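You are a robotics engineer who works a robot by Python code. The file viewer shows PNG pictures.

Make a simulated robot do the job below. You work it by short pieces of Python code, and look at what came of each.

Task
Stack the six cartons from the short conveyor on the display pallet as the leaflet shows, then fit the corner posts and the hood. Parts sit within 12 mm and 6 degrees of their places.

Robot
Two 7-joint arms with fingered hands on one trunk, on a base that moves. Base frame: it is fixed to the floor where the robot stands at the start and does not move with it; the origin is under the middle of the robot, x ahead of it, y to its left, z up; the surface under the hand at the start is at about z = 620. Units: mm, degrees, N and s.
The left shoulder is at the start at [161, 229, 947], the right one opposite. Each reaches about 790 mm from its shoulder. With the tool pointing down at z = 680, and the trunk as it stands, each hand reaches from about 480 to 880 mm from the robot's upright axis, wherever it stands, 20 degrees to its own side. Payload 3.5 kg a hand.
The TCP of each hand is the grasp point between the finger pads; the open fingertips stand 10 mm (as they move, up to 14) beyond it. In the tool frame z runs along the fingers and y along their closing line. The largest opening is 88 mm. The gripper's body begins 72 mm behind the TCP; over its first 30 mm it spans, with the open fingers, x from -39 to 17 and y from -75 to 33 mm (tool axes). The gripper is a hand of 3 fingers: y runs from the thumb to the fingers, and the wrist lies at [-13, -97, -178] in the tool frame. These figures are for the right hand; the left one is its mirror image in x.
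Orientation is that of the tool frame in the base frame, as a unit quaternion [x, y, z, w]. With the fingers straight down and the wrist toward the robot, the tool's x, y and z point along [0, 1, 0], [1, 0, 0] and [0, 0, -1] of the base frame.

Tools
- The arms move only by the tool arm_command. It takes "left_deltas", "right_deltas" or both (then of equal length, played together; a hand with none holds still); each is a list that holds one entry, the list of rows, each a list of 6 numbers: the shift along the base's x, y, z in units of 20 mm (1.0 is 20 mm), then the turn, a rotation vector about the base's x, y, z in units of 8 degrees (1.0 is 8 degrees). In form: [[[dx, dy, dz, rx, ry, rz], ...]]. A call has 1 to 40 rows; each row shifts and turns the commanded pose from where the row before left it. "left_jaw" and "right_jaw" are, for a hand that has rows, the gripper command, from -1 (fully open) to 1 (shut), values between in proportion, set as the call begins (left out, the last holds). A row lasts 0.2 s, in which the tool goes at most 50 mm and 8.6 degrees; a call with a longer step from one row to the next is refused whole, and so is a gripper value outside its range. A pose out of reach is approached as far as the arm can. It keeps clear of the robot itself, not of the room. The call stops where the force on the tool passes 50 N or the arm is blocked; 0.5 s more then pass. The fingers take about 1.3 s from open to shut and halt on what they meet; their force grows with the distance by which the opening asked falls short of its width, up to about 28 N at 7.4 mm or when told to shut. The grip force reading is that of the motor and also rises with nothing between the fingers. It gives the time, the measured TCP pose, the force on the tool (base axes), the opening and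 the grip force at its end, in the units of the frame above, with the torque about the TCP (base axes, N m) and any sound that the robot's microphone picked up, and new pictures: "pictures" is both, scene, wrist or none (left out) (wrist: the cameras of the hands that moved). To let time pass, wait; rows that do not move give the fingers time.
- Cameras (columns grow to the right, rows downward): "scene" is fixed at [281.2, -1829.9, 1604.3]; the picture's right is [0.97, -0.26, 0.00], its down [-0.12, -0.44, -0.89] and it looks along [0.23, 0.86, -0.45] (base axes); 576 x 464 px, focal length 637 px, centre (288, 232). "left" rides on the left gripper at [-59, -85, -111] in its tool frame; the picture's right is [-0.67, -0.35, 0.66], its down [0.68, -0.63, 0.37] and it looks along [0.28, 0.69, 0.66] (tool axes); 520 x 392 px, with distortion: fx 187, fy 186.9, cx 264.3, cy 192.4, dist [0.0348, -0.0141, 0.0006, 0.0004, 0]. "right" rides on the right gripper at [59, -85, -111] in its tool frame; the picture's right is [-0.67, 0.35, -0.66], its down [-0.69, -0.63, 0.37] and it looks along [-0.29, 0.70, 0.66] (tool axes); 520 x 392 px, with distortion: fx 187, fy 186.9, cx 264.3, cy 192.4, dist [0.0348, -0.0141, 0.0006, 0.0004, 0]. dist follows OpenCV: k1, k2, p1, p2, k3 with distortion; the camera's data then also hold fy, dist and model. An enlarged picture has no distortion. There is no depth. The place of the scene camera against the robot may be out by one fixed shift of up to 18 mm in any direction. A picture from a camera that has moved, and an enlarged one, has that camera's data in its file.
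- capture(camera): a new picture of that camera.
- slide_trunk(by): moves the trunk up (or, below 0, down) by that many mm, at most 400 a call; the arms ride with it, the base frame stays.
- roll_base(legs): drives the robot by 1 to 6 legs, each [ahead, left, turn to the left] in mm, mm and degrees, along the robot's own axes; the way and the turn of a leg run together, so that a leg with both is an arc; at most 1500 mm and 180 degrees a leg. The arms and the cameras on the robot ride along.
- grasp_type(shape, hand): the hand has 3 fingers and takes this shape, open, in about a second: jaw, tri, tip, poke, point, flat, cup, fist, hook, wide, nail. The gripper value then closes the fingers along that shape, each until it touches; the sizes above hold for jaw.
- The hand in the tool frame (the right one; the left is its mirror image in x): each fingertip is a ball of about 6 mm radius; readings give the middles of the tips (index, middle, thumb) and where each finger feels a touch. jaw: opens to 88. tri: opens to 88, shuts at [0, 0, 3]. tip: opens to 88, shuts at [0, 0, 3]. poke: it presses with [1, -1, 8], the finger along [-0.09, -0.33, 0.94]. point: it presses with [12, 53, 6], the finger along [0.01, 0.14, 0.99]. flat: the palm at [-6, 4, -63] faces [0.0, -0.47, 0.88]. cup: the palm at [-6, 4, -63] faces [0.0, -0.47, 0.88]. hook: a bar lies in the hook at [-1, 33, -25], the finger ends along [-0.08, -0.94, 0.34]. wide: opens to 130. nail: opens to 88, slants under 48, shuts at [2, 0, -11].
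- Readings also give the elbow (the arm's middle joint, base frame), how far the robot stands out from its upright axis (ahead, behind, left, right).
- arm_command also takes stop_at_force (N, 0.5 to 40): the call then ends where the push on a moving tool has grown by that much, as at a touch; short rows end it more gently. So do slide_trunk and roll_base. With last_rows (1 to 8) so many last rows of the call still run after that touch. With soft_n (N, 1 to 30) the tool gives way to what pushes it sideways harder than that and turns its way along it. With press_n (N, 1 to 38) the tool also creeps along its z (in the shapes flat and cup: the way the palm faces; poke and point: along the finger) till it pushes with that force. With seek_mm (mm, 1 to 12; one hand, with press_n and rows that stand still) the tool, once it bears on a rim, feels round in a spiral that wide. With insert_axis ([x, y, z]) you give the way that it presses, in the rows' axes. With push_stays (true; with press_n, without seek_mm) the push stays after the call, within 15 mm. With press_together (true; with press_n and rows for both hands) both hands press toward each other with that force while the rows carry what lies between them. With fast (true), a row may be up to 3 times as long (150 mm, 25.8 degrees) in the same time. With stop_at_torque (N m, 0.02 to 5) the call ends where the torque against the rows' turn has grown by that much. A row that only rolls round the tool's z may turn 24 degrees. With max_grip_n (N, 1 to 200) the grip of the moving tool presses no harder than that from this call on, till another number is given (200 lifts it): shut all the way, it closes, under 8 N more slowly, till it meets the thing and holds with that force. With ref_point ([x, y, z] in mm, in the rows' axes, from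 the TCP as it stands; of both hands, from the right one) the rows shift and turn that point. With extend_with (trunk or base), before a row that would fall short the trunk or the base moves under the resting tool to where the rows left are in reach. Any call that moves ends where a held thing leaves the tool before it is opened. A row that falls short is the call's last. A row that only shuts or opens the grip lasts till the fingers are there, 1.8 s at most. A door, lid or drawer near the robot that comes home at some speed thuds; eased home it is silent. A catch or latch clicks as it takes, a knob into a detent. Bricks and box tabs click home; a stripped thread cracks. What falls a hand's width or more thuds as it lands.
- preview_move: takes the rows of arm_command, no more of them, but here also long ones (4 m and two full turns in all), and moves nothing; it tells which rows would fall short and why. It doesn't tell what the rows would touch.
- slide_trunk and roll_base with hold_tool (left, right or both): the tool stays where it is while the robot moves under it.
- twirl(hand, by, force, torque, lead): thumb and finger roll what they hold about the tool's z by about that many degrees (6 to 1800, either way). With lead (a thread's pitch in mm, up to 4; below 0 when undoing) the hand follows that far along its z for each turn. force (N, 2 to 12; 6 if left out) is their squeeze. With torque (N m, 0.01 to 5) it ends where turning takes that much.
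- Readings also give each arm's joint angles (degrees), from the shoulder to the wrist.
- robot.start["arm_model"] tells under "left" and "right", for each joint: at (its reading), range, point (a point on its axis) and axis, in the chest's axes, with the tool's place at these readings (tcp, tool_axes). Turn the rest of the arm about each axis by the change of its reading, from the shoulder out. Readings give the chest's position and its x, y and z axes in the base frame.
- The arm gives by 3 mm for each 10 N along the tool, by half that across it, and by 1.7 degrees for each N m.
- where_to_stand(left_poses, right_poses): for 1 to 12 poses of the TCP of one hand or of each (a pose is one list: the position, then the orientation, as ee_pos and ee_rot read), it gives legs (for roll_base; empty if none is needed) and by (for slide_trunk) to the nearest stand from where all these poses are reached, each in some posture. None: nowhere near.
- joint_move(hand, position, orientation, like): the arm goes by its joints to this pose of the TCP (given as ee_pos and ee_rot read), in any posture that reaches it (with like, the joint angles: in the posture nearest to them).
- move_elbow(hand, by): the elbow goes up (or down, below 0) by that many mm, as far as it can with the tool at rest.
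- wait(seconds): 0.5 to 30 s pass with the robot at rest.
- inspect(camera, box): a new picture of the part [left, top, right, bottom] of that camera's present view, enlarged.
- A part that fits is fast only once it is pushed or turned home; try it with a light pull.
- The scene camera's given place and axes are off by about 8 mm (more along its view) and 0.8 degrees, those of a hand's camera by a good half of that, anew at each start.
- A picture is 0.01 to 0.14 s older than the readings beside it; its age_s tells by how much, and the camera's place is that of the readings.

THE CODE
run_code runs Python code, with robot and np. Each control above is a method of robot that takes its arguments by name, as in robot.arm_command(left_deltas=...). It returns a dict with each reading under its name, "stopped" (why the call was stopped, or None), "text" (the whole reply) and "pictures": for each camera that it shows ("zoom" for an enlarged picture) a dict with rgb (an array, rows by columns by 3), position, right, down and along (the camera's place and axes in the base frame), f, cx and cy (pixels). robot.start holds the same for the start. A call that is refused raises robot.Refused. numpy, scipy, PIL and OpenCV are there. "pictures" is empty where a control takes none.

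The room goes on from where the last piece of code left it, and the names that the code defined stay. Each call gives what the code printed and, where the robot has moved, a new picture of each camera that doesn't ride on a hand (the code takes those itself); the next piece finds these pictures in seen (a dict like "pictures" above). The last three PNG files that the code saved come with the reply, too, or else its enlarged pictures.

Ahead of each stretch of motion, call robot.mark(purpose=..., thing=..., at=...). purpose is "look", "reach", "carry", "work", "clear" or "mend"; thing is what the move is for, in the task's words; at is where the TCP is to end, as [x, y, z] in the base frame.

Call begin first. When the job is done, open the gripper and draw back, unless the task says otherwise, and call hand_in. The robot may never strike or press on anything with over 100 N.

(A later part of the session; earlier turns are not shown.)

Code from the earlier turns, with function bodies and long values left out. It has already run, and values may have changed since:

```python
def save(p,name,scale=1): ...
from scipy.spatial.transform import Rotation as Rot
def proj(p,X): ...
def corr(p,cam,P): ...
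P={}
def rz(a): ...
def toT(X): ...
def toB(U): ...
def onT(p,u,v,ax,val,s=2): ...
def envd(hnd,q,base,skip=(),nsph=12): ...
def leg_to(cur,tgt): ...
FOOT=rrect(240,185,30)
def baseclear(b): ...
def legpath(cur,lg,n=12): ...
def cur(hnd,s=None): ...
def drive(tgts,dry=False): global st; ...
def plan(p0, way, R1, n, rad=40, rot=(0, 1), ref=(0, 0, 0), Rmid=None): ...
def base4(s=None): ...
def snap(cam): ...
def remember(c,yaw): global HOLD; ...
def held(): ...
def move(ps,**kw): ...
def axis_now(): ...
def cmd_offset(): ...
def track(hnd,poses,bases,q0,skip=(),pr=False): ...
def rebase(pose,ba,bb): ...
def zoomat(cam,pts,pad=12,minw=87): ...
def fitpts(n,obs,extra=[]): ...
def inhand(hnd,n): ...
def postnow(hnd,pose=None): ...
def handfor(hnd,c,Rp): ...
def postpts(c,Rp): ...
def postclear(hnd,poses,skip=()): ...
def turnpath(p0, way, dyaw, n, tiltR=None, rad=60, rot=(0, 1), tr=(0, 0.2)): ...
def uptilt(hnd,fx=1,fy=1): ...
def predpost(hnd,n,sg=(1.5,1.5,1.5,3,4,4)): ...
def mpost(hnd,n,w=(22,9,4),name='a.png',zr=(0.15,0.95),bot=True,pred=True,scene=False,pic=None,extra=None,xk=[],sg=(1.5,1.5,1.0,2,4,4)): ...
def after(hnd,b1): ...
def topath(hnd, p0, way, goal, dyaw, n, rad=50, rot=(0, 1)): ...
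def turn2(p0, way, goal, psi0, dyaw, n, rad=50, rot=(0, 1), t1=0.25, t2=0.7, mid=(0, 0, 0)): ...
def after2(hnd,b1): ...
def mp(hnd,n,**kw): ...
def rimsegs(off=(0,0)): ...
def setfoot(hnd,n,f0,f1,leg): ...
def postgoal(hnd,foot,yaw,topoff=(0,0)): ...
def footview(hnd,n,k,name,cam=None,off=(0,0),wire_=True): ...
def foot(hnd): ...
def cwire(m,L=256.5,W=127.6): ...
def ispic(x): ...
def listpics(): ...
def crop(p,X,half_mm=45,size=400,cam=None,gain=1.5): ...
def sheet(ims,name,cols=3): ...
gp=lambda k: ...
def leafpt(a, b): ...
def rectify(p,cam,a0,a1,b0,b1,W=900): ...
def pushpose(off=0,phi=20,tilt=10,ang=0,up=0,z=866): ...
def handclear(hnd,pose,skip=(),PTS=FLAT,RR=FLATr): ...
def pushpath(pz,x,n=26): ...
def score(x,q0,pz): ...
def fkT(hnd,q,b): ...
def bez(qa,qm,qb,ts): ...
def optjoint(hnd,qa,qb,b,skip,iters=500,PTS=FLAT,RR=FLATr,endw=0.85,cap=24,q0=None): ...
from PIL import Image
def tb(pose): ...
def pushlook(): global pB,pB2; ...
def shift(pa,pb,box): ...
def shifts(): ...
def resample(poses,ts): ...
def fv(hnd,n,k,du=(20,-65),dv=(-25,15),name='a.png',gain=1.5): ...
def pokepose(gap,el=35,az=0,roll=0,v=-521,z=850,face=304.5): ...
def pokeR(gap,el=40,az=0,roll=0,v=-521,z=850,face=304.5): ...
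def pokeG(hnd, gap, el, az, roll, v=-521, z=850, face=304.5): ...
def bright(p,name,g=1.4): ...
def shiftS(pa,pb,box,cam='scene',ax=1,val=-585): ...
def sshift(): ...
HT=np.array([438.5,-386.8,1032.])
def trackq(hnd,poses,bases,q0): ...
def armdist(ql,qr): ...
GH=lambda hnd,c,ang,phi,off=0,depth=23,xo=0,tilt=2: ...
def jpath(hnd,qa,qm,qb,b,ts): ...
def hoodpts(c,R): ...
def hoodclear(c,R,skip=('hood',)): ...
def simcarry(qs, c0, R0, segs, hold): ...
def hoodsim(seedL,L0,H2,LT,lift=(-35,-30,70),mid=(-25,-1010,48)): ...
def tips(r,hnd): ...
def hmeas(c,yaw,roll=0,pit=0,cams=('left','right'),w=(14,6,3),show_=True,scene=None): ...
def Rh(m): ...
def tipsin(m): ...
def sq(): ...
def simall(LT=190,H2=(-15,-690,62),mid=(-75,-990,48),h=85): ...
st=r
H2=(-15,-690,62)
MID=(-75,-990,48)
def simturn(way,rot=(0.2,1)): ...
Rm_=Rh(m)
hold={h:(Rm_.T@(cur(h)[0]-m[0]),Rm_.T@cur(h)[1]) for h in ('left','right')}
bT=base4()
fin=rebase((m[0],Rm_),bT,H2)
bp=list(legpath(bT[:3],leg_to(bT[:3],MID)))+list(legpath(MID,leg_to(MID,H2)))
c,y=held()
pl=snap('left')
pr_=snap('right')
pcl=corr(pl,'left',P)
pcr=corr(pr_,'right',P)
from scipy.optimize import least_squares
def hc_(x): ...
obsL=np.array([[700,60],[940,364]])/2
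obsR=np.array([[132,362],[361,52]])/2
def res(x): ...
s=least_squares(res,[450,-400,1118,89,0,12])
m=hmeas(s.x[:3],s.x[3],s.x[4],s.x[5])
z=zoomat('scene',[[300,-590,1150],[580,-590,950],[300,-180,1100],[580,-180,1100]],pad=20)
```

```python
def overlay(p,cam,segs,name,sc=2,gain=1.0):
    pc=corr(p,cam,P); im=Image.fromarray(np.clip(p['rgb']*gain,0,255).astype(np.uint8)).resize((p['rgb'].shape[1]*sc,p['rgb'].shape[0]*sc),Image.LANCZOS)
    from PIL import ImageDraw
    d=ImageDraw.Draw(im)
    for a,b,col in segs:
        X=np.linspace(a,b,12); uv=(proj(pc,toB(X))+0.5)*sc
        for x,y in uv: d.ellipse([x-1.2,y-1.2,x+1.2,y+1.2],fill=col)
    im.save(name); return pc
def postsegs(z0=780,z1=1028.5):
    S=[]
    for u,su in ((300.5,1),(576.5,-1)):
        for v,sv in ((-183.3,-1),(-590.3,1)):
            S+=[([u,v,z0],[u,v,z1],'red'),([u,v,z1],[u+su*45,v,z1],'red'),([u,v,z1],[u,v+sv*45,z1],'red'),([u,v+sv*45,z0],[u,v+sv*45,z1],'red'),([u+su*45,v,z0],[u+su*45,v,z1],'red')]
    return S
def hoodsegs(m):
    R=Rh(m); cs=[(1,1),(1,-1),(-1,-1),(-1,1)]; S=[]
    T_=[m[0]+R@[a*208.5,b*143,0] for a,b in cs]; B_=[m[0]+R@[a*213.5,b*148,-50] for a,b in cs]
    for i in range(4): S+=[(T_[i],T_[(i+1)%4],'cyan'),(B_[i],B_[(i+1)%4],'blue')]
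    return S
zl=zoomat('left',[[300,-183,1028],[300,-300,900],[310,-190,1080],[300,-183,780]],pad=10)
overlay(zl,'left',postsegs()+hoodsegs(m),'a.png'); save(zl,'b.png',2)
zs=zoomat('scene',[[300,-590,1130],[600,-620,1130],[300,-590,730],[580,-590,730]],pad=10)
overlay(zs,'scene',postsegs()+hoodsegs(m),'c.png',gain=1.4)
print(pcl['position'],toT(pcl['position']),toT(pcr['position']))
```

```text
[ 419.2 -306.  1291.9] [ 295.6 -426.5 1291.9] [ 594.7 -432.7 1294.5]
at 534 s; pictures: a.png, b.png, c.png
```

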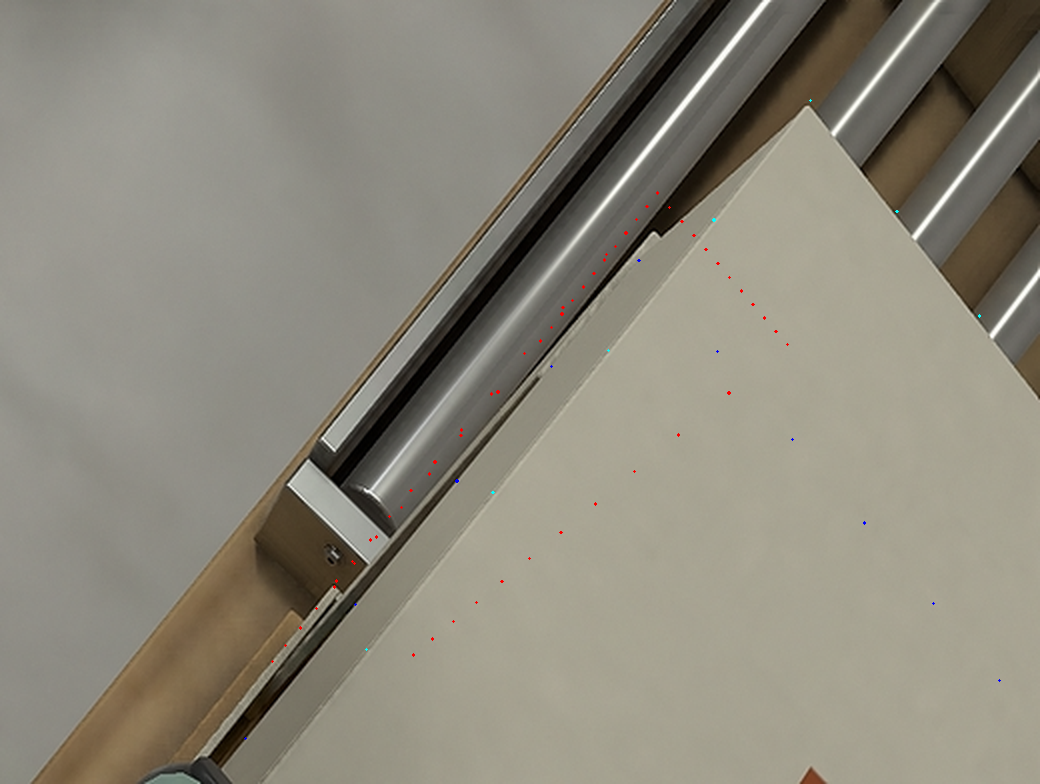

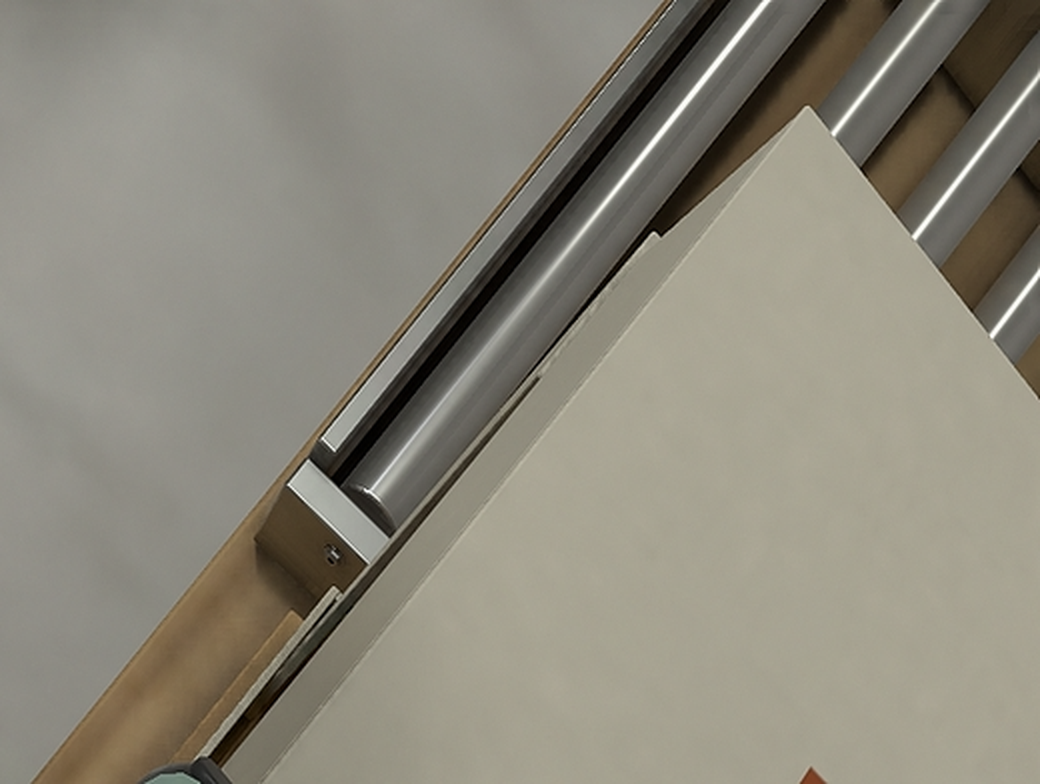

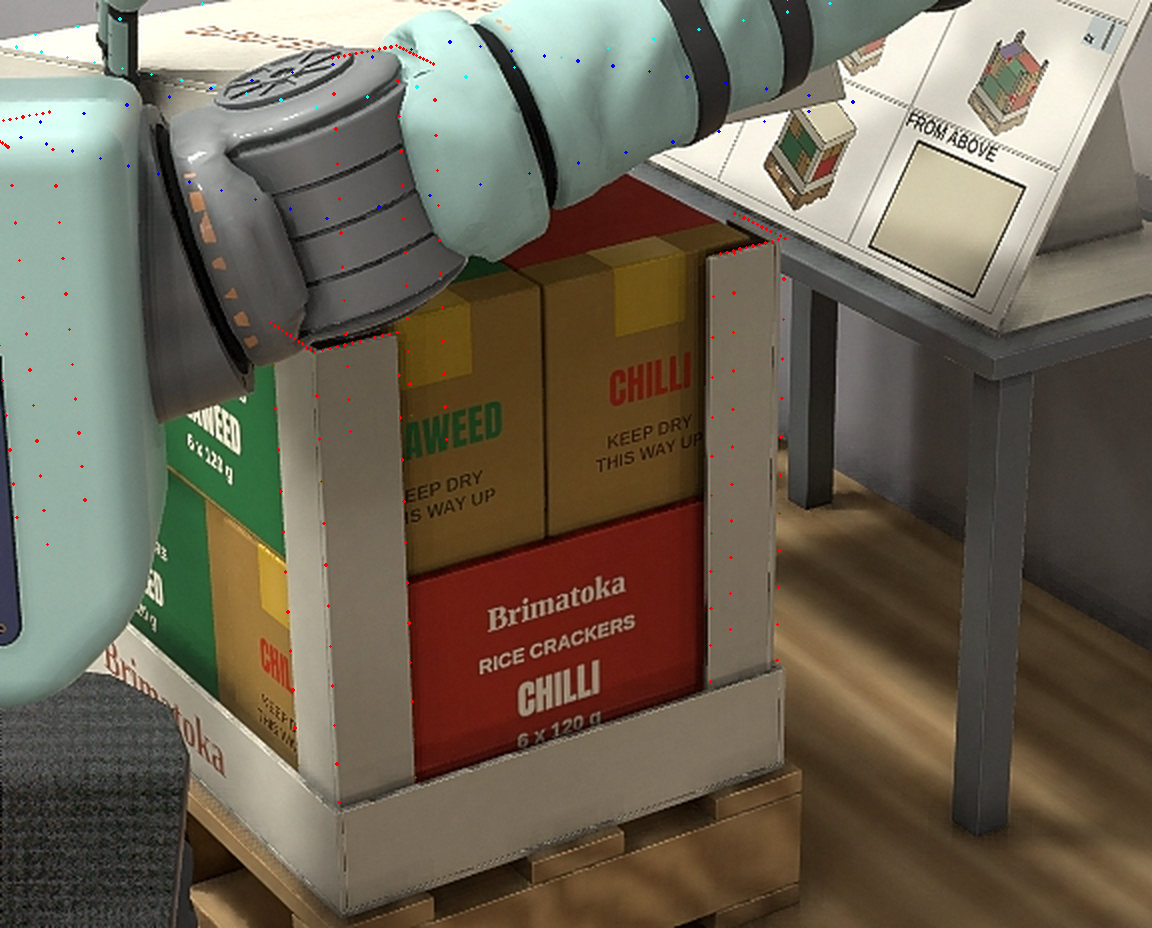

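```python
pc=corr(zl,'left',P)
for nm,(x,y),z in [('post corner',(653,232),1028.5),('post flange end',(535,377),1028.5),('tray corner',(333,588),776),('tray front edge',(200,753),776),('hood top corner',(808,105),1078.5),('rim corner',(664,238),1028.4),('rim pt',(545,380),1037),('pallet corner',(291,612),718)]:
    print(nm,onT(pc,x,y,2,z).round(1))
print({k:round(v,1) for k,v in P.items() if k.startswith('tr') or k.startswith('pal') or k.startswith('left') or k.startswith('qleft')})
print([k for k in P][:150])
```

```text
post corner [ 305.4 -190.4 1028.5]
post flange end [ 304.8 -235.1 1028.5]
tray corner [ 301.9 -184.7  776. ]
tray front edge [ 301.2 -277.4  776. ]
hood top corner [ 311.4 -194.4 1078.5]
rim corner [ 308.1 -189.2 1028.4]
rim pt [ 306.5 -240.1 1037. ]
pallet corner [ 294.3 -180.3  718. ]
{'left_r0': np.float64(0.3), 'left_t0': np.float64(-5.9), 'left_r1': np.float64(-0.2), 'left_t1': np.float64(-1.8), 'left_r2': np.float64(-0.3), 'left_t2': np.float64(5.0), 'tray_x': np.float64(542.0), 'tray_y': np.float64(-221.2), 'tray_a': np.float64(19.1), 'tray_L': np.float64(282.5), 'tray_W': np.float64(413.3), 'tray_zt': np.float64(774.9), 'tray_zb': np.float64(714.0), 'qleft_r0': np.float64(0.0), 'qleft_t0': np.float64(0.1), 'qleft_r1': np.float64(0.0), 'qleft_t1': np.float64(-0.1), 'qleft_r2': np.float64(-0.0), 'qleft_t2': np.float64(-0.1)}
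['scene_r0', 'scene_t0', 'scene_r1', 'scene_t1', 'scene_r2', 'scene_t2', 'left_r0', 'left_t0', 'left_r1', 'left_t1', 'left_r2', 'left_t2', 'right_r0', 'right_t0', 'right_r1', 'right_t1', 'right_r2', 'right_t2', 'tray_x', 'tray_y', 'tray_a', 'tray_L', 'tray_W', 'tray_zt', 'tray_zb', 'c_L', 'c_W', 'c_zt', 'c_zb', 'N0_x', 'N0_y', 'N0_a', 'N1_x', 'N1_y', 'N1_a', 'N2_x', 'N2_y', 'N2_a', 'F0_x', 'F0_y', 'F0_a', 'F1_x', 'F1_y', 'F1_a', 'F2_x', 'F2_y', 'F2_a', 'hood_x', 'hood_y', 'hood_a', 'hood_L', 'hood_W', 'hood_zt', 'hood_zb', 'lbl_x', 'lbl_y', 'lbl_z', 'lbr_x', 'lbr_y', 'lbr_z', 'ltl_x', 'ltl_y', 'ltl_z', 'pad_L', 'pad_W', 'pad_zt', 'p1_r0', 'p1_t0', 'p1_r1', 'p1_t1', 'p1_r2', 'p1_t2', 'p2_r0', 'p2_t0', 'p2_r1', 'p2_t1', 'p2_r2', 'p2_t2', 'p3_r0', 'p3_t0', 'p3_r1', 'p3_t1', 'p3_r2', 'p3_t2', 'p4_r0', 'p4_t0', 'p4_r1', 'p4_t1', 'p4_r2', 'p4_t2', 'p5_r0', 'p5_t0', 'p5_r1', 'p5_t1', 'p5_r2', 'p5_t2', 'p6_r0', 'p6_t0', 'p6_r1', 'p6_t1', 'p6_r2', 'p6_t2', 'p7_r0', 'p7_t0', 'p7_r1', 'p7_t1', 'p7_r2', 'p7_t2', 'p8_r0', 'p8_t0', 'p8_r1', 'p8_t1', 'p8_r2', 'p8_t2', 'p9_r0', 'p9_t0', 'p9_r1', 'p9_t1', 'p9_r2', 'p9_t2', 'h_u', 'h_v', 'h_w', 'h_yaw', 'h_roll', 'h_pit', 'h_L', 'h_W', 'h_H', 'qleft_r0', 'qleft_t0', 'qleft_r1', 'qleft_t1', 'qleft_r2', 'qleft_t2', 'qright_r0', 'qright_t0', 'qright_r1', 'qright_t1', 'qright_r2', 'qright_t2', 'pS', 'pT', 'pH', 'p0_u', 'p0_v', 'p0_w', 'p0_yaw', 'p0_rx', 'p0_ry']
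at 534 s; pictures: none, as the robot has not moved
```

```python
R0=Rh(m); piv=m[0]+R0@[0,0,-22]
Rt=Rh((None,89.6,0.0,m[3])); dR=Rt@R0.T
tg=np.array([442.3,-384.5,piv[2]-18])
robot.mark(purpose='carry',thing='hood',at=toB(cur('right')[0]+tg-piv).tolist())
way=[piv+[-2,4,9],[tg[0],tg[1],piv[2]+9],tg]
r=carry3(piv,way,drot=dR,n=9,rad=5,rot=(0,0.55),dsq=2.5)
sq(); print(cmd_offset())
m=hmeas(tg+Rt@[0,0,22],89.6,0,10.3); tipsin(m)
for sx in (1,-1):
    for sy in (1,-1): print(sx,sy,(m[0]+Rh(m)@[sx*213.5,sy*148,-50]).round(1))
zl=zoomat('left',[[300,-183,1028],[300,-300,900],[310,-190,1080],[300,-183,780]],pad=10); save(zl,'c.png',2)
```

```text
track left [ 128.   21.  -77.   95. -121.   94.   10.] {'err': np.float64(0.0), 'margin': 39, 'self': 62, 'env': (184, 'T_seaweed', 8)} (np.float64(6.7), np.float64(0.2))
 track right [  94.   87.  -72.   75.  -82.  106. -145.] {'err': np.float64(0.0), 'margin': 26, 'self': 183, 'env': (161, 'pFR', 0)} (np.float64(7.0), np.float64(0.2))
stopped: None t 536.6 base [ -12.7 -697.    60.8] trunk [-230.0, 225.0]
  left [ 352.2 -409.9 1139.3] F [-20.4   1.   -1. ] q [ 127.   21.  -78.   96. -121.   93.   11.] op 80.6 0.1
  right [ 530.7 -410.7 1140. ] F [20.9 -0.7 -1.4] q [  92.   88.  -72.   77.  -81.  104. -143.] op 0.0 0.1
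  * left_touch [[-9.8, 79.0, -17.1], [9.3, 88.3, -14.1], None]
  * right_touch [[9.8, 80.1, -18.8], [-9.0, 89.3, -15.2], None]
  squeeze 20.7
t 536.6 F 20.7 sep 178.5 defl [-4.1, -1.0, -6.2, -2.8] [[True, True, False], [True, True, False]] Fz -1.0 -1.4
{'left': array([ 8.1,  3.7, -1.4]), 'right': array([-11.8,   2.4,  -3.3])}
edges 4 of 6 median |res| 0.29 outliers []
h_u=442.8±2.3 h_v=-376.2±1.8 h_w=1096.2±1.1 h_yaw=89.3±0.4 h_roll=-0.1±0.4 h_pit=10.8±0.2
left tips in hood frame [[-1.6, 147.9, -9.8], [-13.7, 149.0, -27.4], [-1.5, 148.6, 35.8]] [[-9.8, 79.0, -17.1], [9.3, 88.3, -14.1], None]
right tips in hood frame [[-0.6, -147.5, -10.1], [-11.3, -147.8, -26.9], [-0.9, -145.0, 36.0]] [[9.8, 80.1, -18.8], [-9.0, 89.3, -15.2], None]
1 1 [ 297.4 -174.1 1006.7]
1 -1 [ 593.4 -177.7 1007.3]
-1 1 [ 292.1 -593.5 1086.8]
-1 -1 [ 588.1 -597.1 1087.5]
at 537 s; pictures: scene, a.png, b.png, c.png
```

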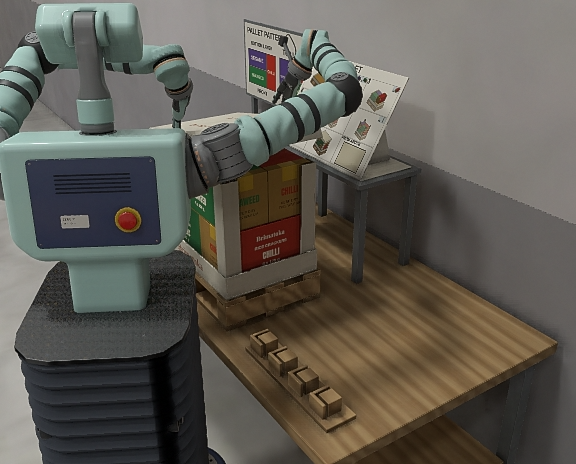

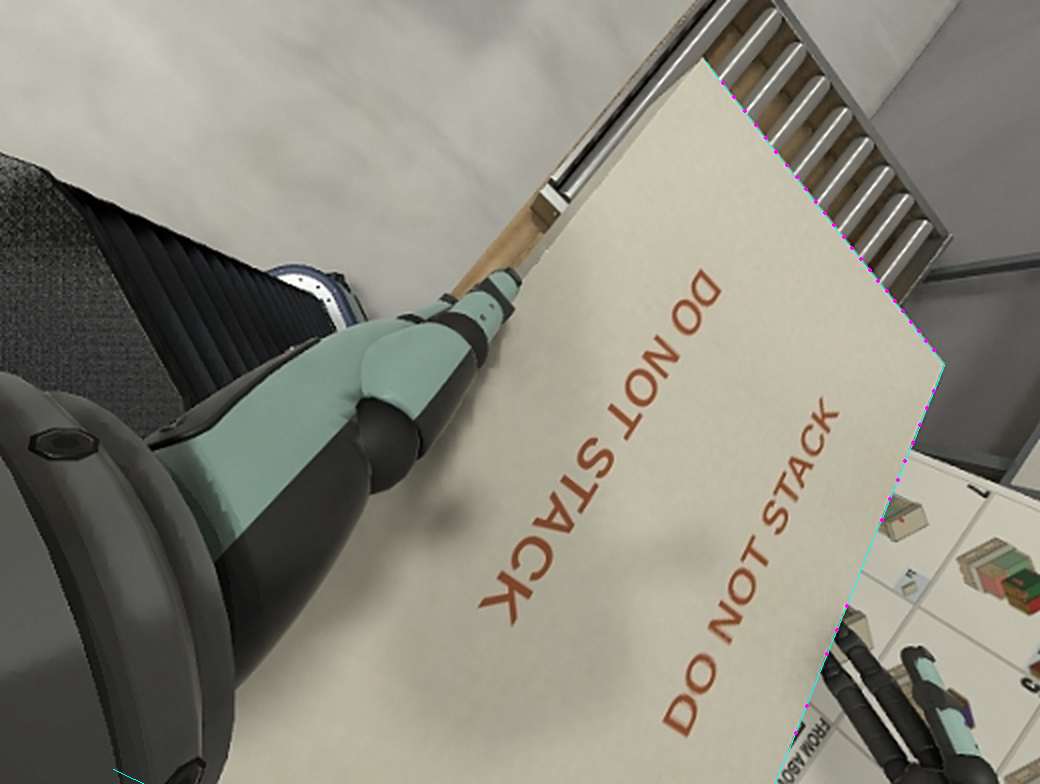

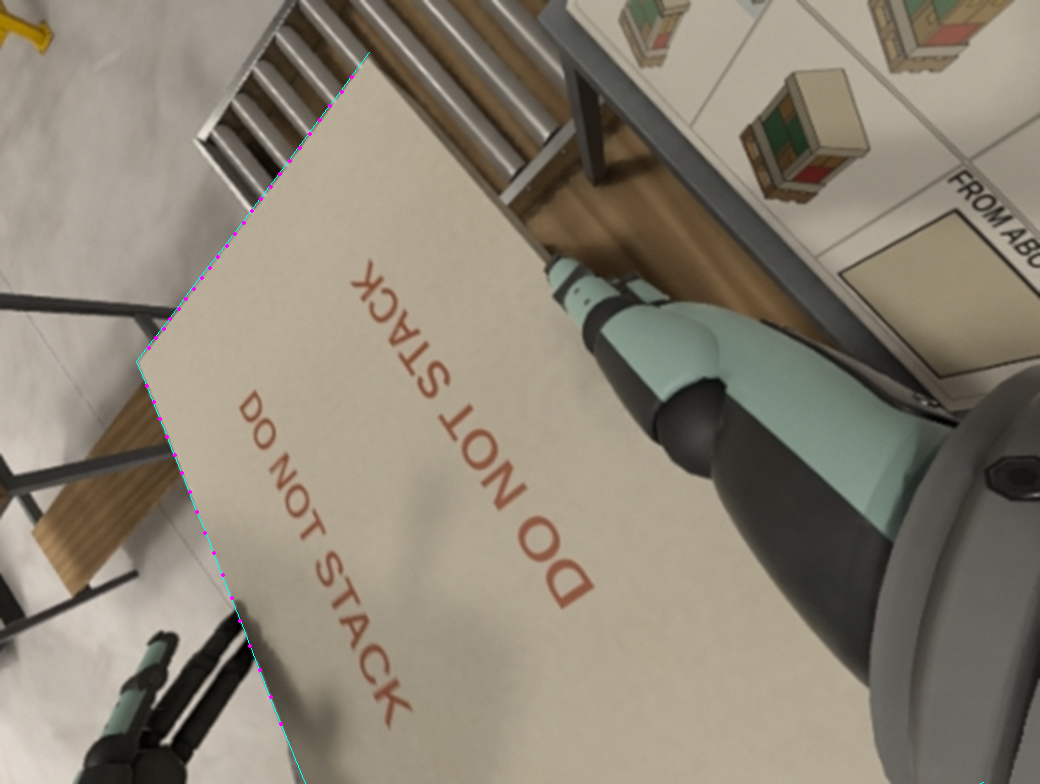

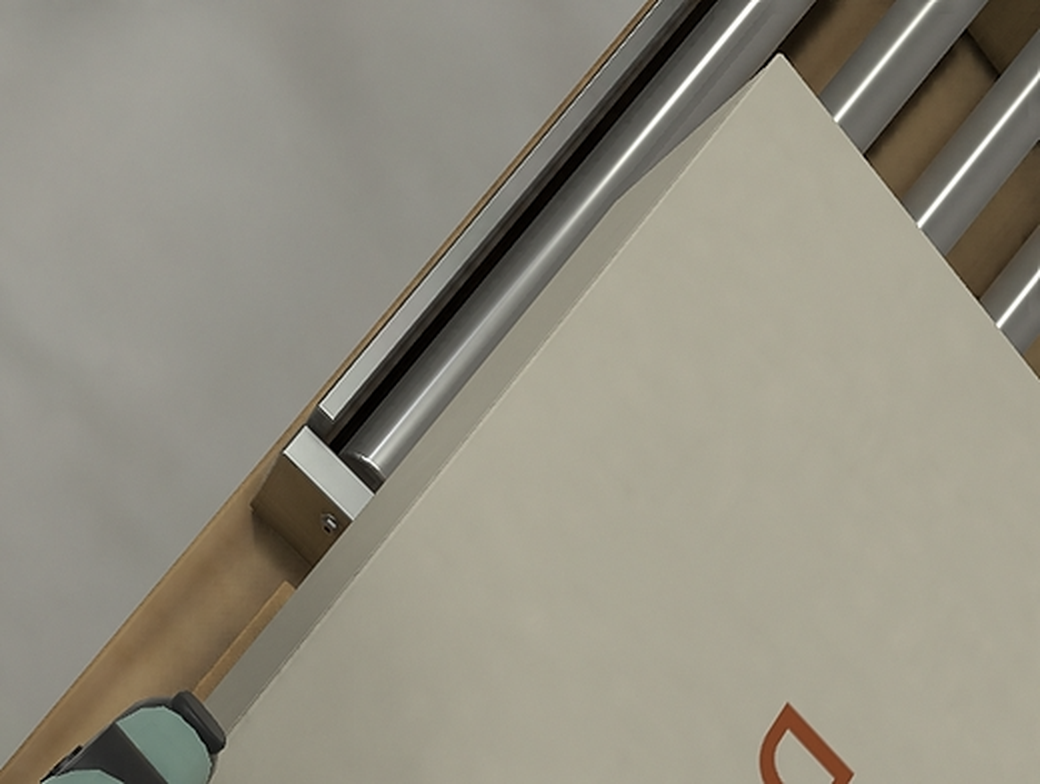

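```python
pc=corr(zl,'left',P)
for z in (1006,1011):
    print(z,onT(pc,612,205,2,z).round(1),onT(pc,215,700,2,z+0.182*130).round(1),'top',onT(pc,780,53,2,z+50.1).round(1))
print('pallet',onT(pc,288,581,2,718).round(1))
m2=hmeas(np.array([443,-383.8,1100.2]),89.6,0,10.5,w=(6,3,2),show_=False); tipsin(m2)
zs=zoomat('scene',[[600,-620,1140],[600,-620,1020],[500,-600,1020]],pad=10)
overlay(zs,'scene',postsegs()+hoodsegs(m2),'a.png',gain=1.3)
zs2=zoomat('scene',[[295,-180,1080],[590,-180,1080],[295,-180,1000]],pad=10)
overlay(zs2,'scene',hoodsegs(m2),'b.png',gain=1.0)
```

```text
1006 [ 294.8 -176.6 1006. ] [ 296.7 -331.7 1029.7] top [ 300.6 -172.6 1056.1]
1011 [ 294.8 -180.8 1011. ] [ 296.6 -333.1 1034.7] top [ 300.4 -177.9 1061.1]
pallet [ 292.3 -176.8  718. ]
edges 4 of 6 median |res| 0.11 outliers []
h_u=444.9±1.8 h_v=-376.3±1.6 h_w=1096.1±0.9 h_yaw=90.1±0.4 h_roll=0.3±0.4 h_pit=11.4±0.2
left tips in hood frame [[0.6, 150.1, -10.5], [-11.4, 151.3, -28.2], [0.2, 151.0, 35.1]] [[-9.8, 79.0, -17.1], [9.3, 88.3, -14.1], None]
right tips in hood frame [[-2.6, -145.4, -9.2], [-13.1, -145.6, -26.2], [-3.3, -142.6, 36.9]] [[9.8, 80.1, -18.8], [-9.0, 89.3, -15.2], None]
at 537 s; pictures: a.png, b.png
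```

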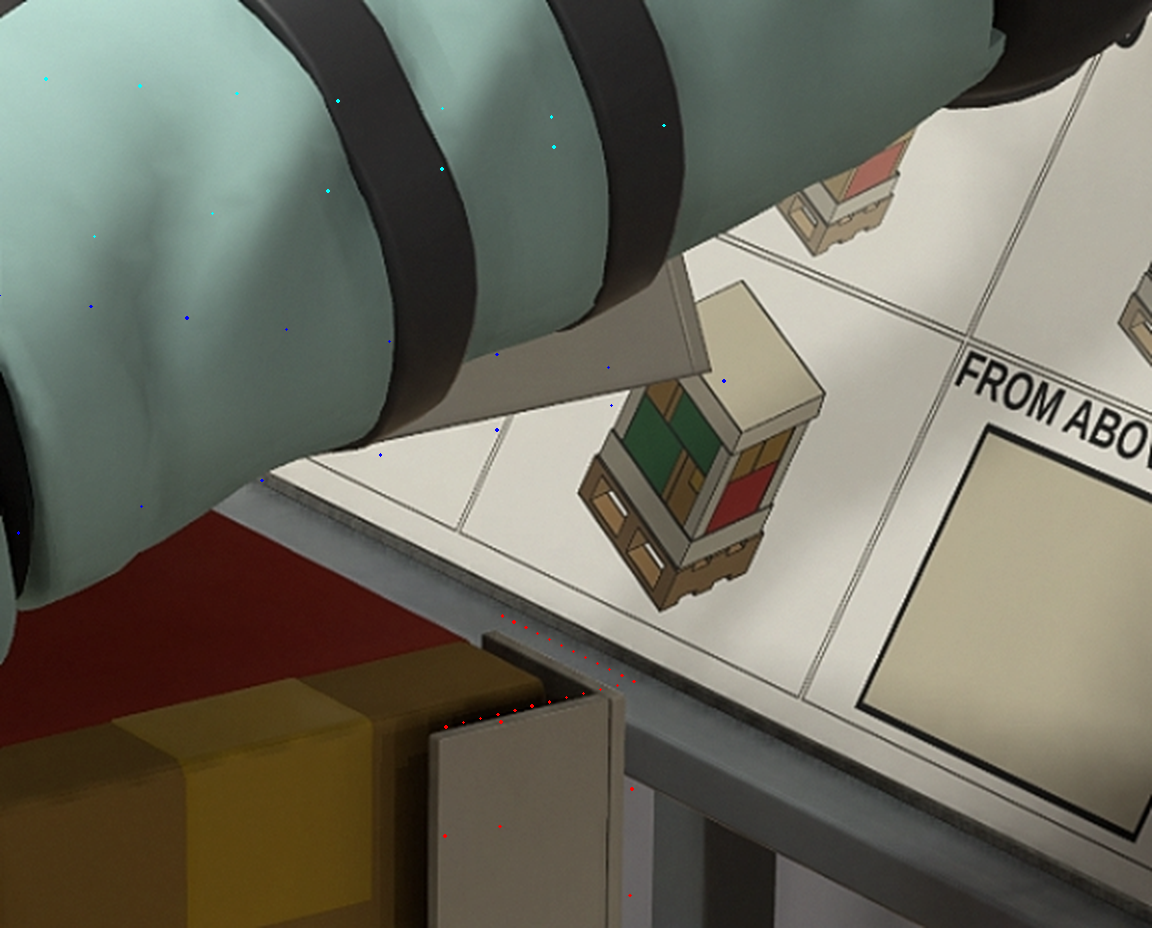

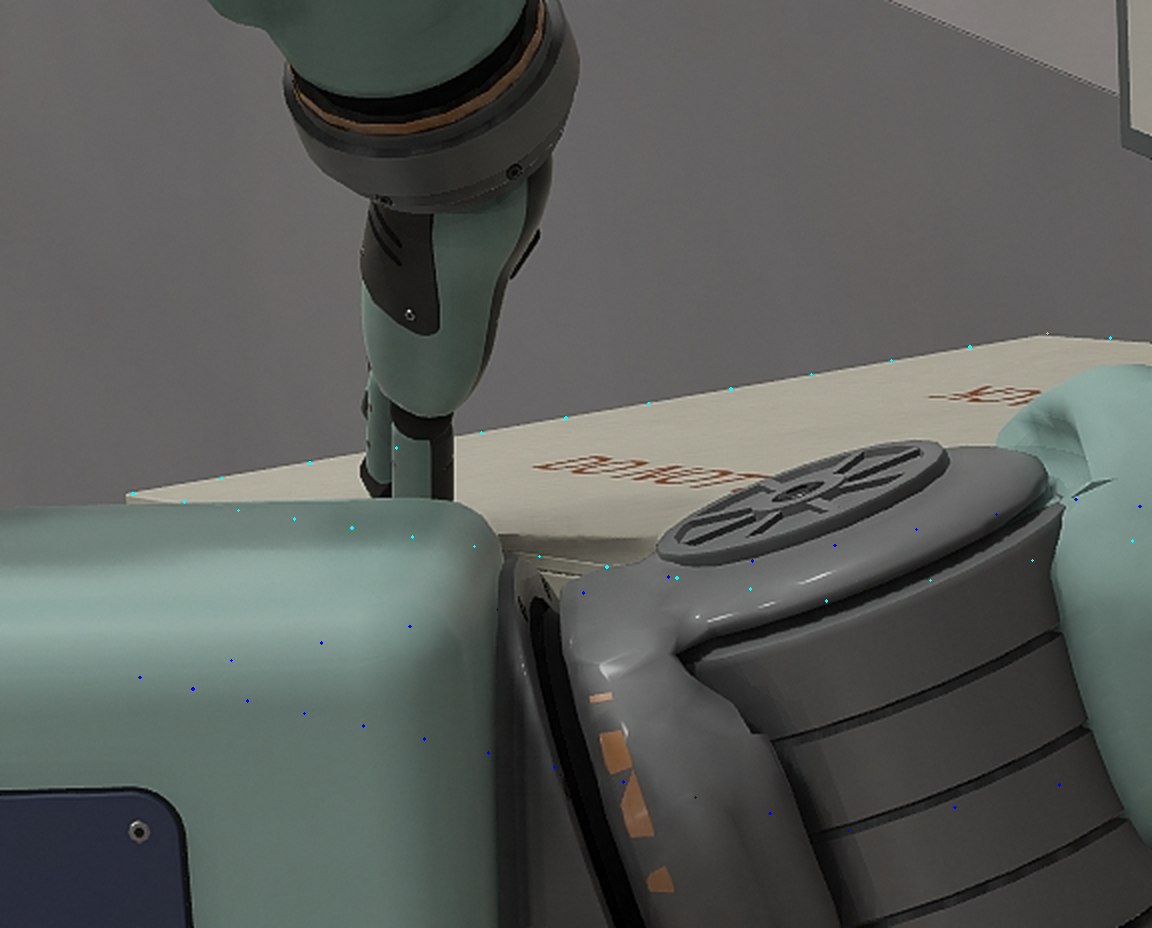

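```python
pl=snap('left'); pr_=snap('right')
zz=zoomat('left',[[240,-330,619],[240,440,619],[300,-183,1028],[296,-380,1040]],pad=10); save(zz,'a.png',2)
pcz=corr(zl,'left',P)
a=onT(pcz,2,773,2,619); b=onT(pcz,643,2,2,619); print('table edge',a.round(1),b.round(1),np.degrees(np.arctan2(*(b-a)[1::-1])))
a=onT(pcz,320,405,2,699); b=onT(pcz,655,2,2,699); print('conv edge',a.round(1),b.round(1),np.degrees(np.arctan2(*(b-a)[1::-1])))
for pit in (10,10.8,11.5):
    a=onT(pcz,780,53,2,1058); 
    # top edge second point: intersect iteratively
    z=1085
    for _ in range(6):
        b=onT(pcz,228,733,2,z); z=1058+np.tan(np.radians(pit))*(a[1]-b[1])
    print(pit,a.round(1),b.round(1),np.degrees(np.arctan2(*(a-b)[1::-1])))
zr=zoomat('right',[[590,-183,1058],[590,-400,1098],[740,-300,930]],pad=10); save(zr,'b.png',2)
```

```text
table edge [ 242.3 -317.9  619. ] [240.1 242.3 619. ] 90.23233880411713
conv edge [251.8 -96.4 699. ] [250.8 168.5 699. ] 90.20754735213255
10 [ 300.5 -174.6 1058. ] [ 300.5 -351.4 1089.2] 89.99342501712658
10.8 [ 300.5 -174.6 1058. ] [ 300.4 -352.1 1091.9] 89.95917554086675
11.5 [ 300.5 -174.6 1058. ] [ 300.3 -352.8 1094.3] 89.92905772038554
at 537 s; pictures: a.png, b.png
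```

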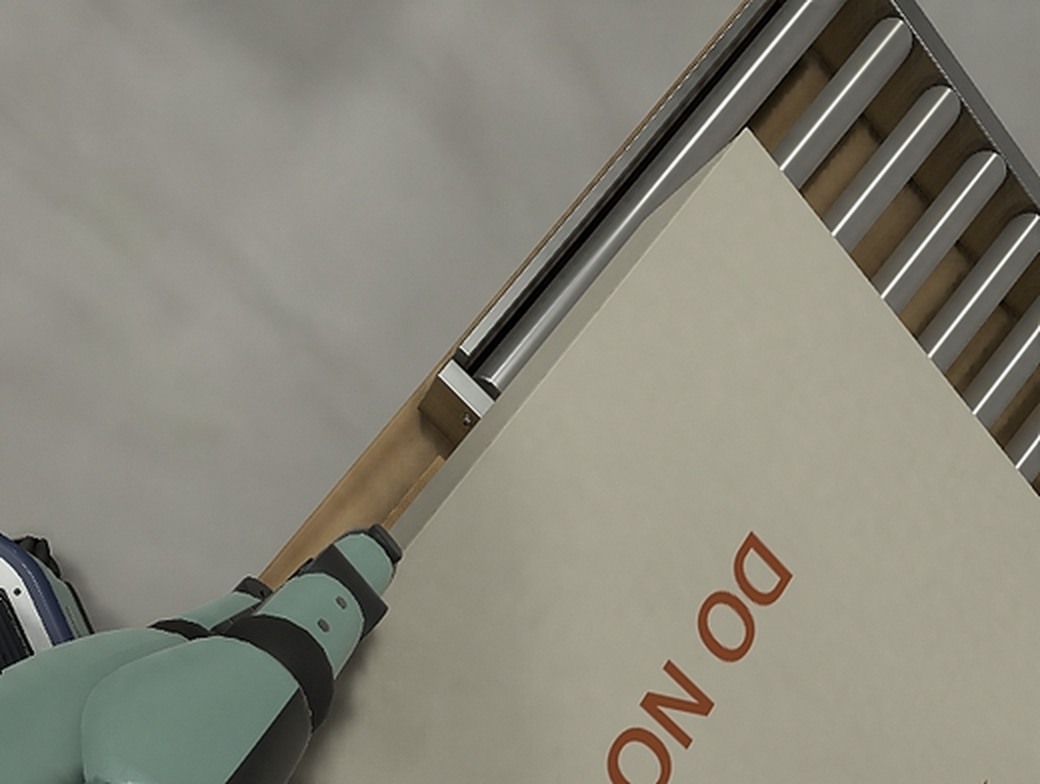

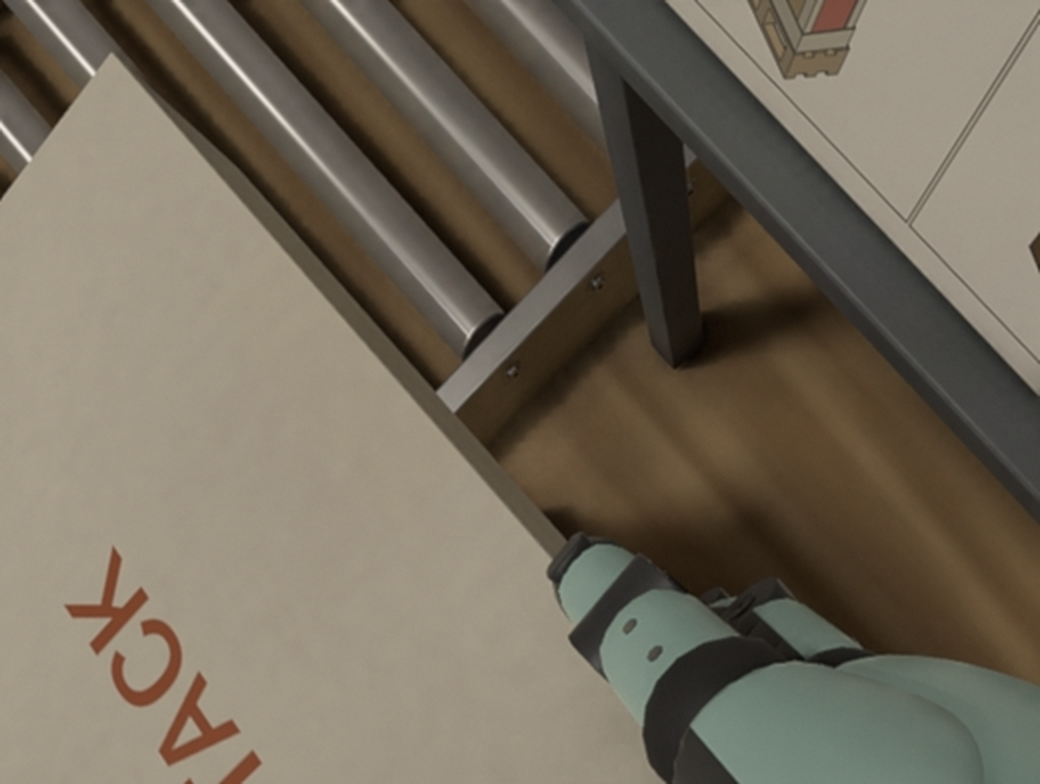

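```python
piv=np.array([443.5,-384,1077.])
tg=piv+[-2,-5,-69.5]
robot.mark(purpose='carry',thing='hood',at=toB(cur('right')[0]+tg-piv).tolist())
r=carry3(piv,[piv+[-1.5,-1.5,-20],piv+[-2,-5,-38],tg],dyaw=-0.2,n=18,rad=8,rot=(0,0.5),stop_at_force=7)
```

```text
track left [ 123.   18.  -82.   99. -128.   90.   19.] {'err': np.float64(0.0), 'margin': 36, 'self': 66, 'env': (118, 'T_seaweed', 8)} (np.float64(4.5), np.float64(0.0))
 track right [  84.   90.  -72.   82.  -76.   92. -141.] {'err': np.float64(0.0), 'margin': 29, 'self': 186, 'env': (116, 'T_chilli', 8)} (np.float64(4.5), np.float64(0.0))
stopped: None t 541.1 base [ -12.7 -697.    60.8] trunk [-230.0, 225.0]
  left [ 346.6 -415.6 1069.7] F [-20.2  -0.2   2.3] q [ 121.   18.  -82.  101. -128.   89.   20.] op 80.6 0.1
  right [ 529.6 -418.2 1072.8] F [20.8 -0.1  2. ] q [  82.   89.  -71.   83.  -76.   92. -141.] op 0.0 0.0
  * left_touch [[-10.1, 77.7, -16.5], [8.4, 88.0, -13.3], None]
  * right_touch [[10.3, 79.5, -17.3], [-8.7, 88.1, -13.9], None]
  squeeze 20.5
at 541 s; pictures: scene
```

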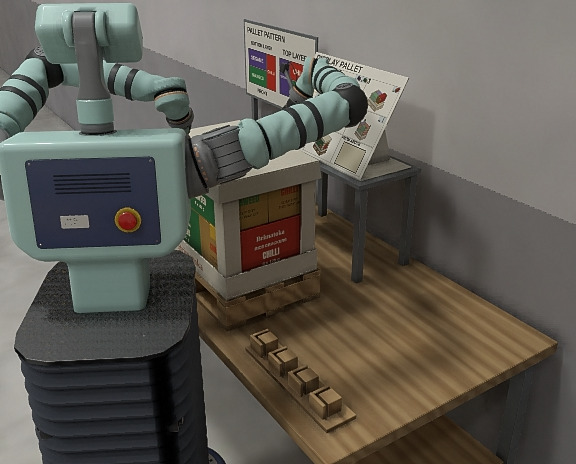

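```python
sq()
m=hmeas(np.array([441.5,-389.5,1032]),89.9,0,0); tipsin(m)
zs=zoomat('scene',[[290,-600,1050],[600,-600,1050],[300,-590,930],[580,-590,930]],pad=10)
mn=(HT,90,0,0)
overlay(zs,'scene',hoodsegs(mn),'c.png',gain=1.3)
```

```text
t 541.1 F 20.5 sep 183.0 defl [-3.8, -0.3, -5.3, -0.4] [[True, True, False], [True, True, False]] Fz 2.3 2.0
edges 4 of 6 median |res| 0.16 outliers []
h_u=441.4±2.4 h_v=-387.1±1.6 h_w=1033.6±0.8 h_yaw=89.5±0.4 h_roll=-0.2±0.4 h_pit=0.0±0.2
left tips in hood frame [[2.9, 151.6, -15.2], [-10.5, 152.3, -30.8], [11.4, 152.5, 28.7]] [[-10.1, 77.7, -16.5], [8.4, 88.0, -13.3], None]
right tips in hood frame [[1.7, -146.9, -14.1], [-12.9, -145.6, -29.6], [8.8, -145.2, 30.9]] [[10.3, 79.5, -17.3], [-8.7, 88.1, -13.9], None]
at 541 s; pictures: a.png, b.png, c.png
```

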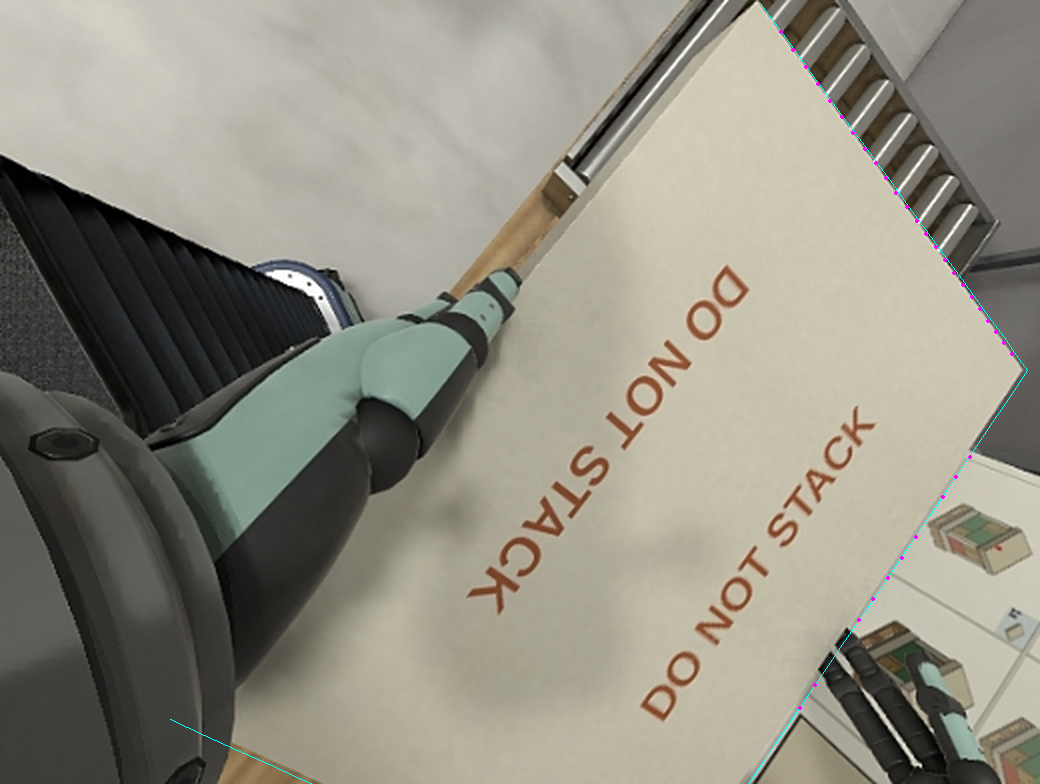

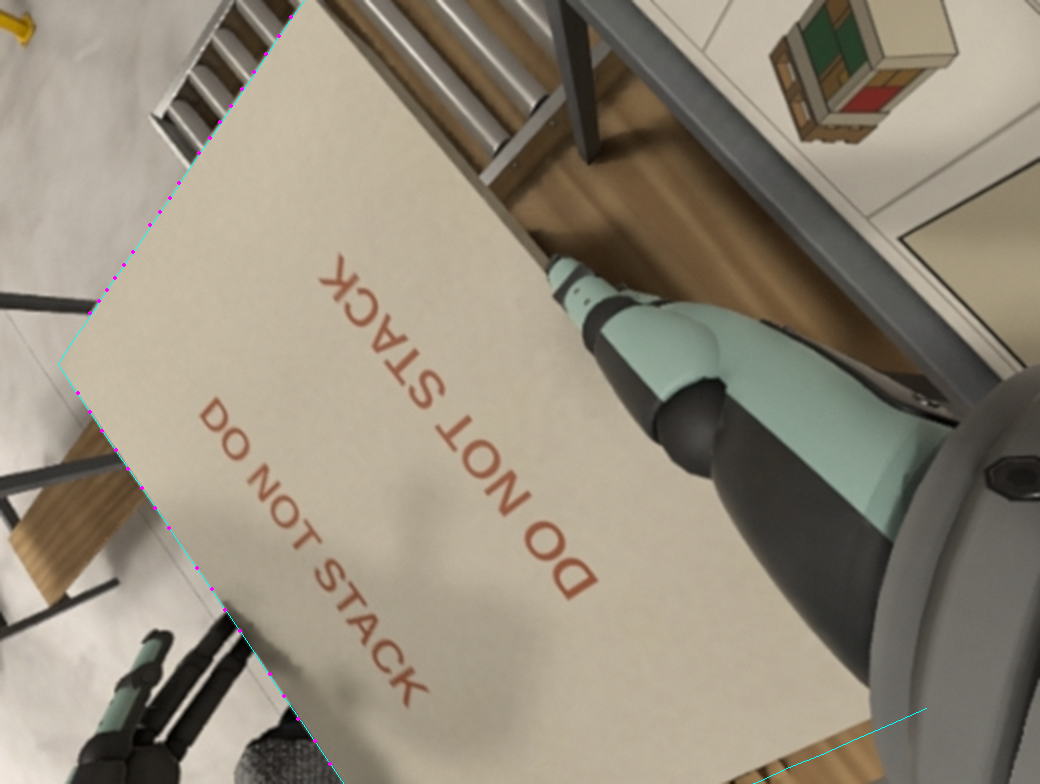

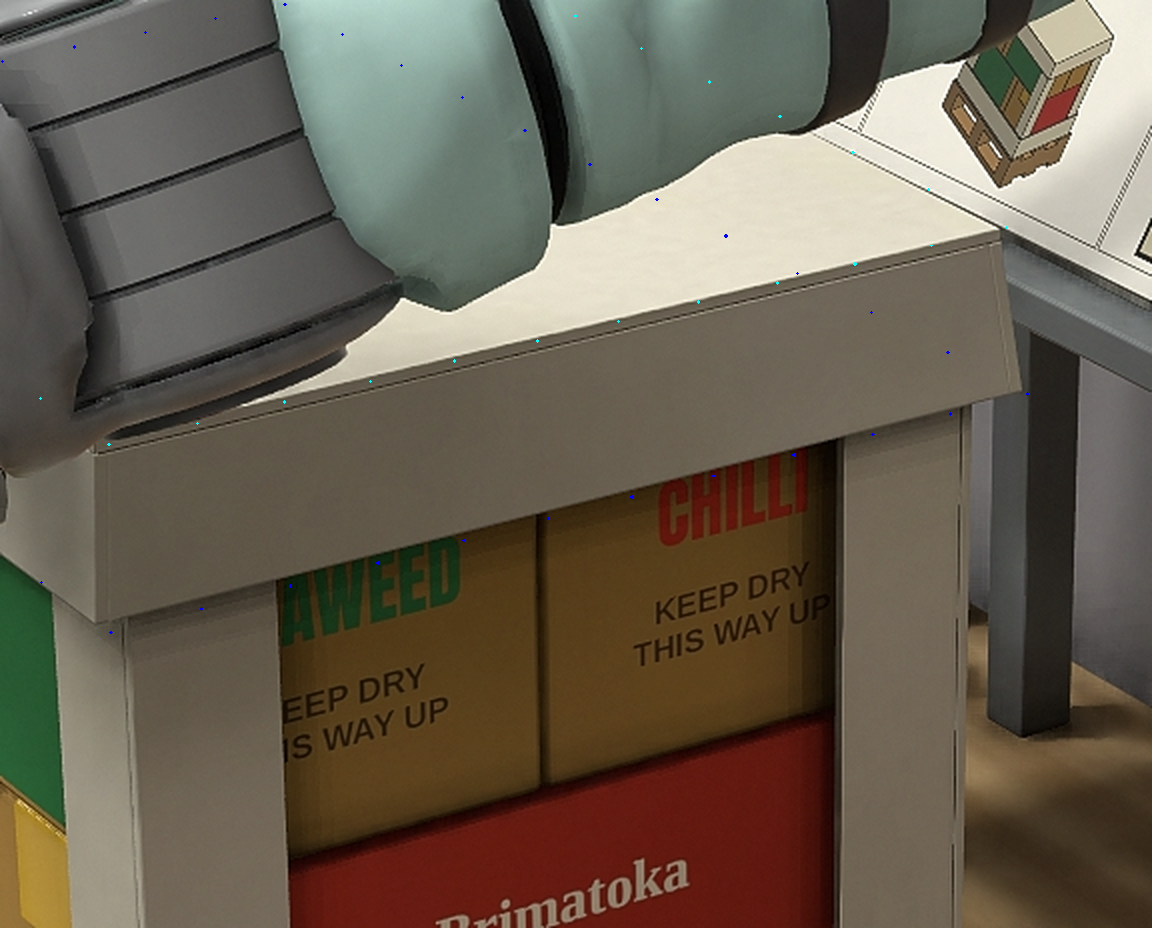

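```python
pr_=snap('right'); pcr=corr(pr_,'right',P)
for nm,(x,y),zs_ in [('board',(50,600),(0,150,300)),('board2',(10,540),(0,150,300)),('leg foot',(120,582),(0,)),('yellow',(25,40),(0,))]:
    print(nm,[onT(pcr,x,y,2,z).round(0).tolist() for z in zs_])
ax=axis_now(); ps={}
for hnd,s in (('left',1),('right',-1)):
    p,R=cur(hnd); w1=p+s*ax*28
    ps[hnd]=[(p+s*ax*7,R),(p+s*ax*19,R)]+plan((p+s*ax*19,R),[w1+[0,0,10],w1+s*ax*4+[0,0,105]],R,6,rad=15)
    q,info=track(hnd,ps[hnd],[base4()]*8,st[hnd+'_joint angles']); print(hnd,q.round(0),info,[handclear(hnd,x) for x in ps[hnd][::2]])
move(ps,dry=True)
print(FOOT.min(0),FOOT.max(0))
drive([(-410,-697,60.8)],dry=True)
```

```text
board [[-2414.0, 490.0, 0.0], [-2041.0, 378.0, 150.0], [-1668.0, 266.0, 300.0]]
board2 [[-2436.0, 890.0, 0.0], [-2060.0, 728.0, 150.0], [-1685.0, 566.0, 300.0]]
leg foot [[-1874.0, 270.0, 0.0]]
yellow [[-489.0, 2383.0, 0.0]]
left [ 132.   28.  -75.  102. -117.   97.   10.] {'err': np.float64(0.1), 'margin': 36, 'self': 72, 'env': (120, 'T_seaweed', 8)} [(17, 'T_seaweed', 6), (36, 'T_seaweed', 6), (49, 'T_seaweed', 7), (79, 'T_seaweed', 7)]
right [ 100.   85.  -74.   63.  -88.  118. -154.] {'err': np.float64(0.1), 'margin': 18, 'self': 180, 'env': (120, 'T_chilli', 8)} [(15, 'T_chilli', 7), (33, 'T_chilli', 7), (47, 'T_chilli', 7), (80, 'T_chilli', 7)]
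every row is in reach
left fingertips at the last pose, as now bent (base frame): [[379.0, -269.0, 1121.0], [383.0, -282.0, 1105.0], [373.0, -262.0, 1165.0]]
right fingertips at the last pose, as now bent (base frame): [[697.0, -164.0, 1120.0], [702.0, -178.0, 1104.0], [697.0, -156.0, 1164.0]]
[-240. -185.    0.] [240. 185.   0.]
legs [[-193.96580852440175, 346.68041661402555, 0.04999999999999005]] clear [272.  98.]
at 541 s; pictures: scene
```

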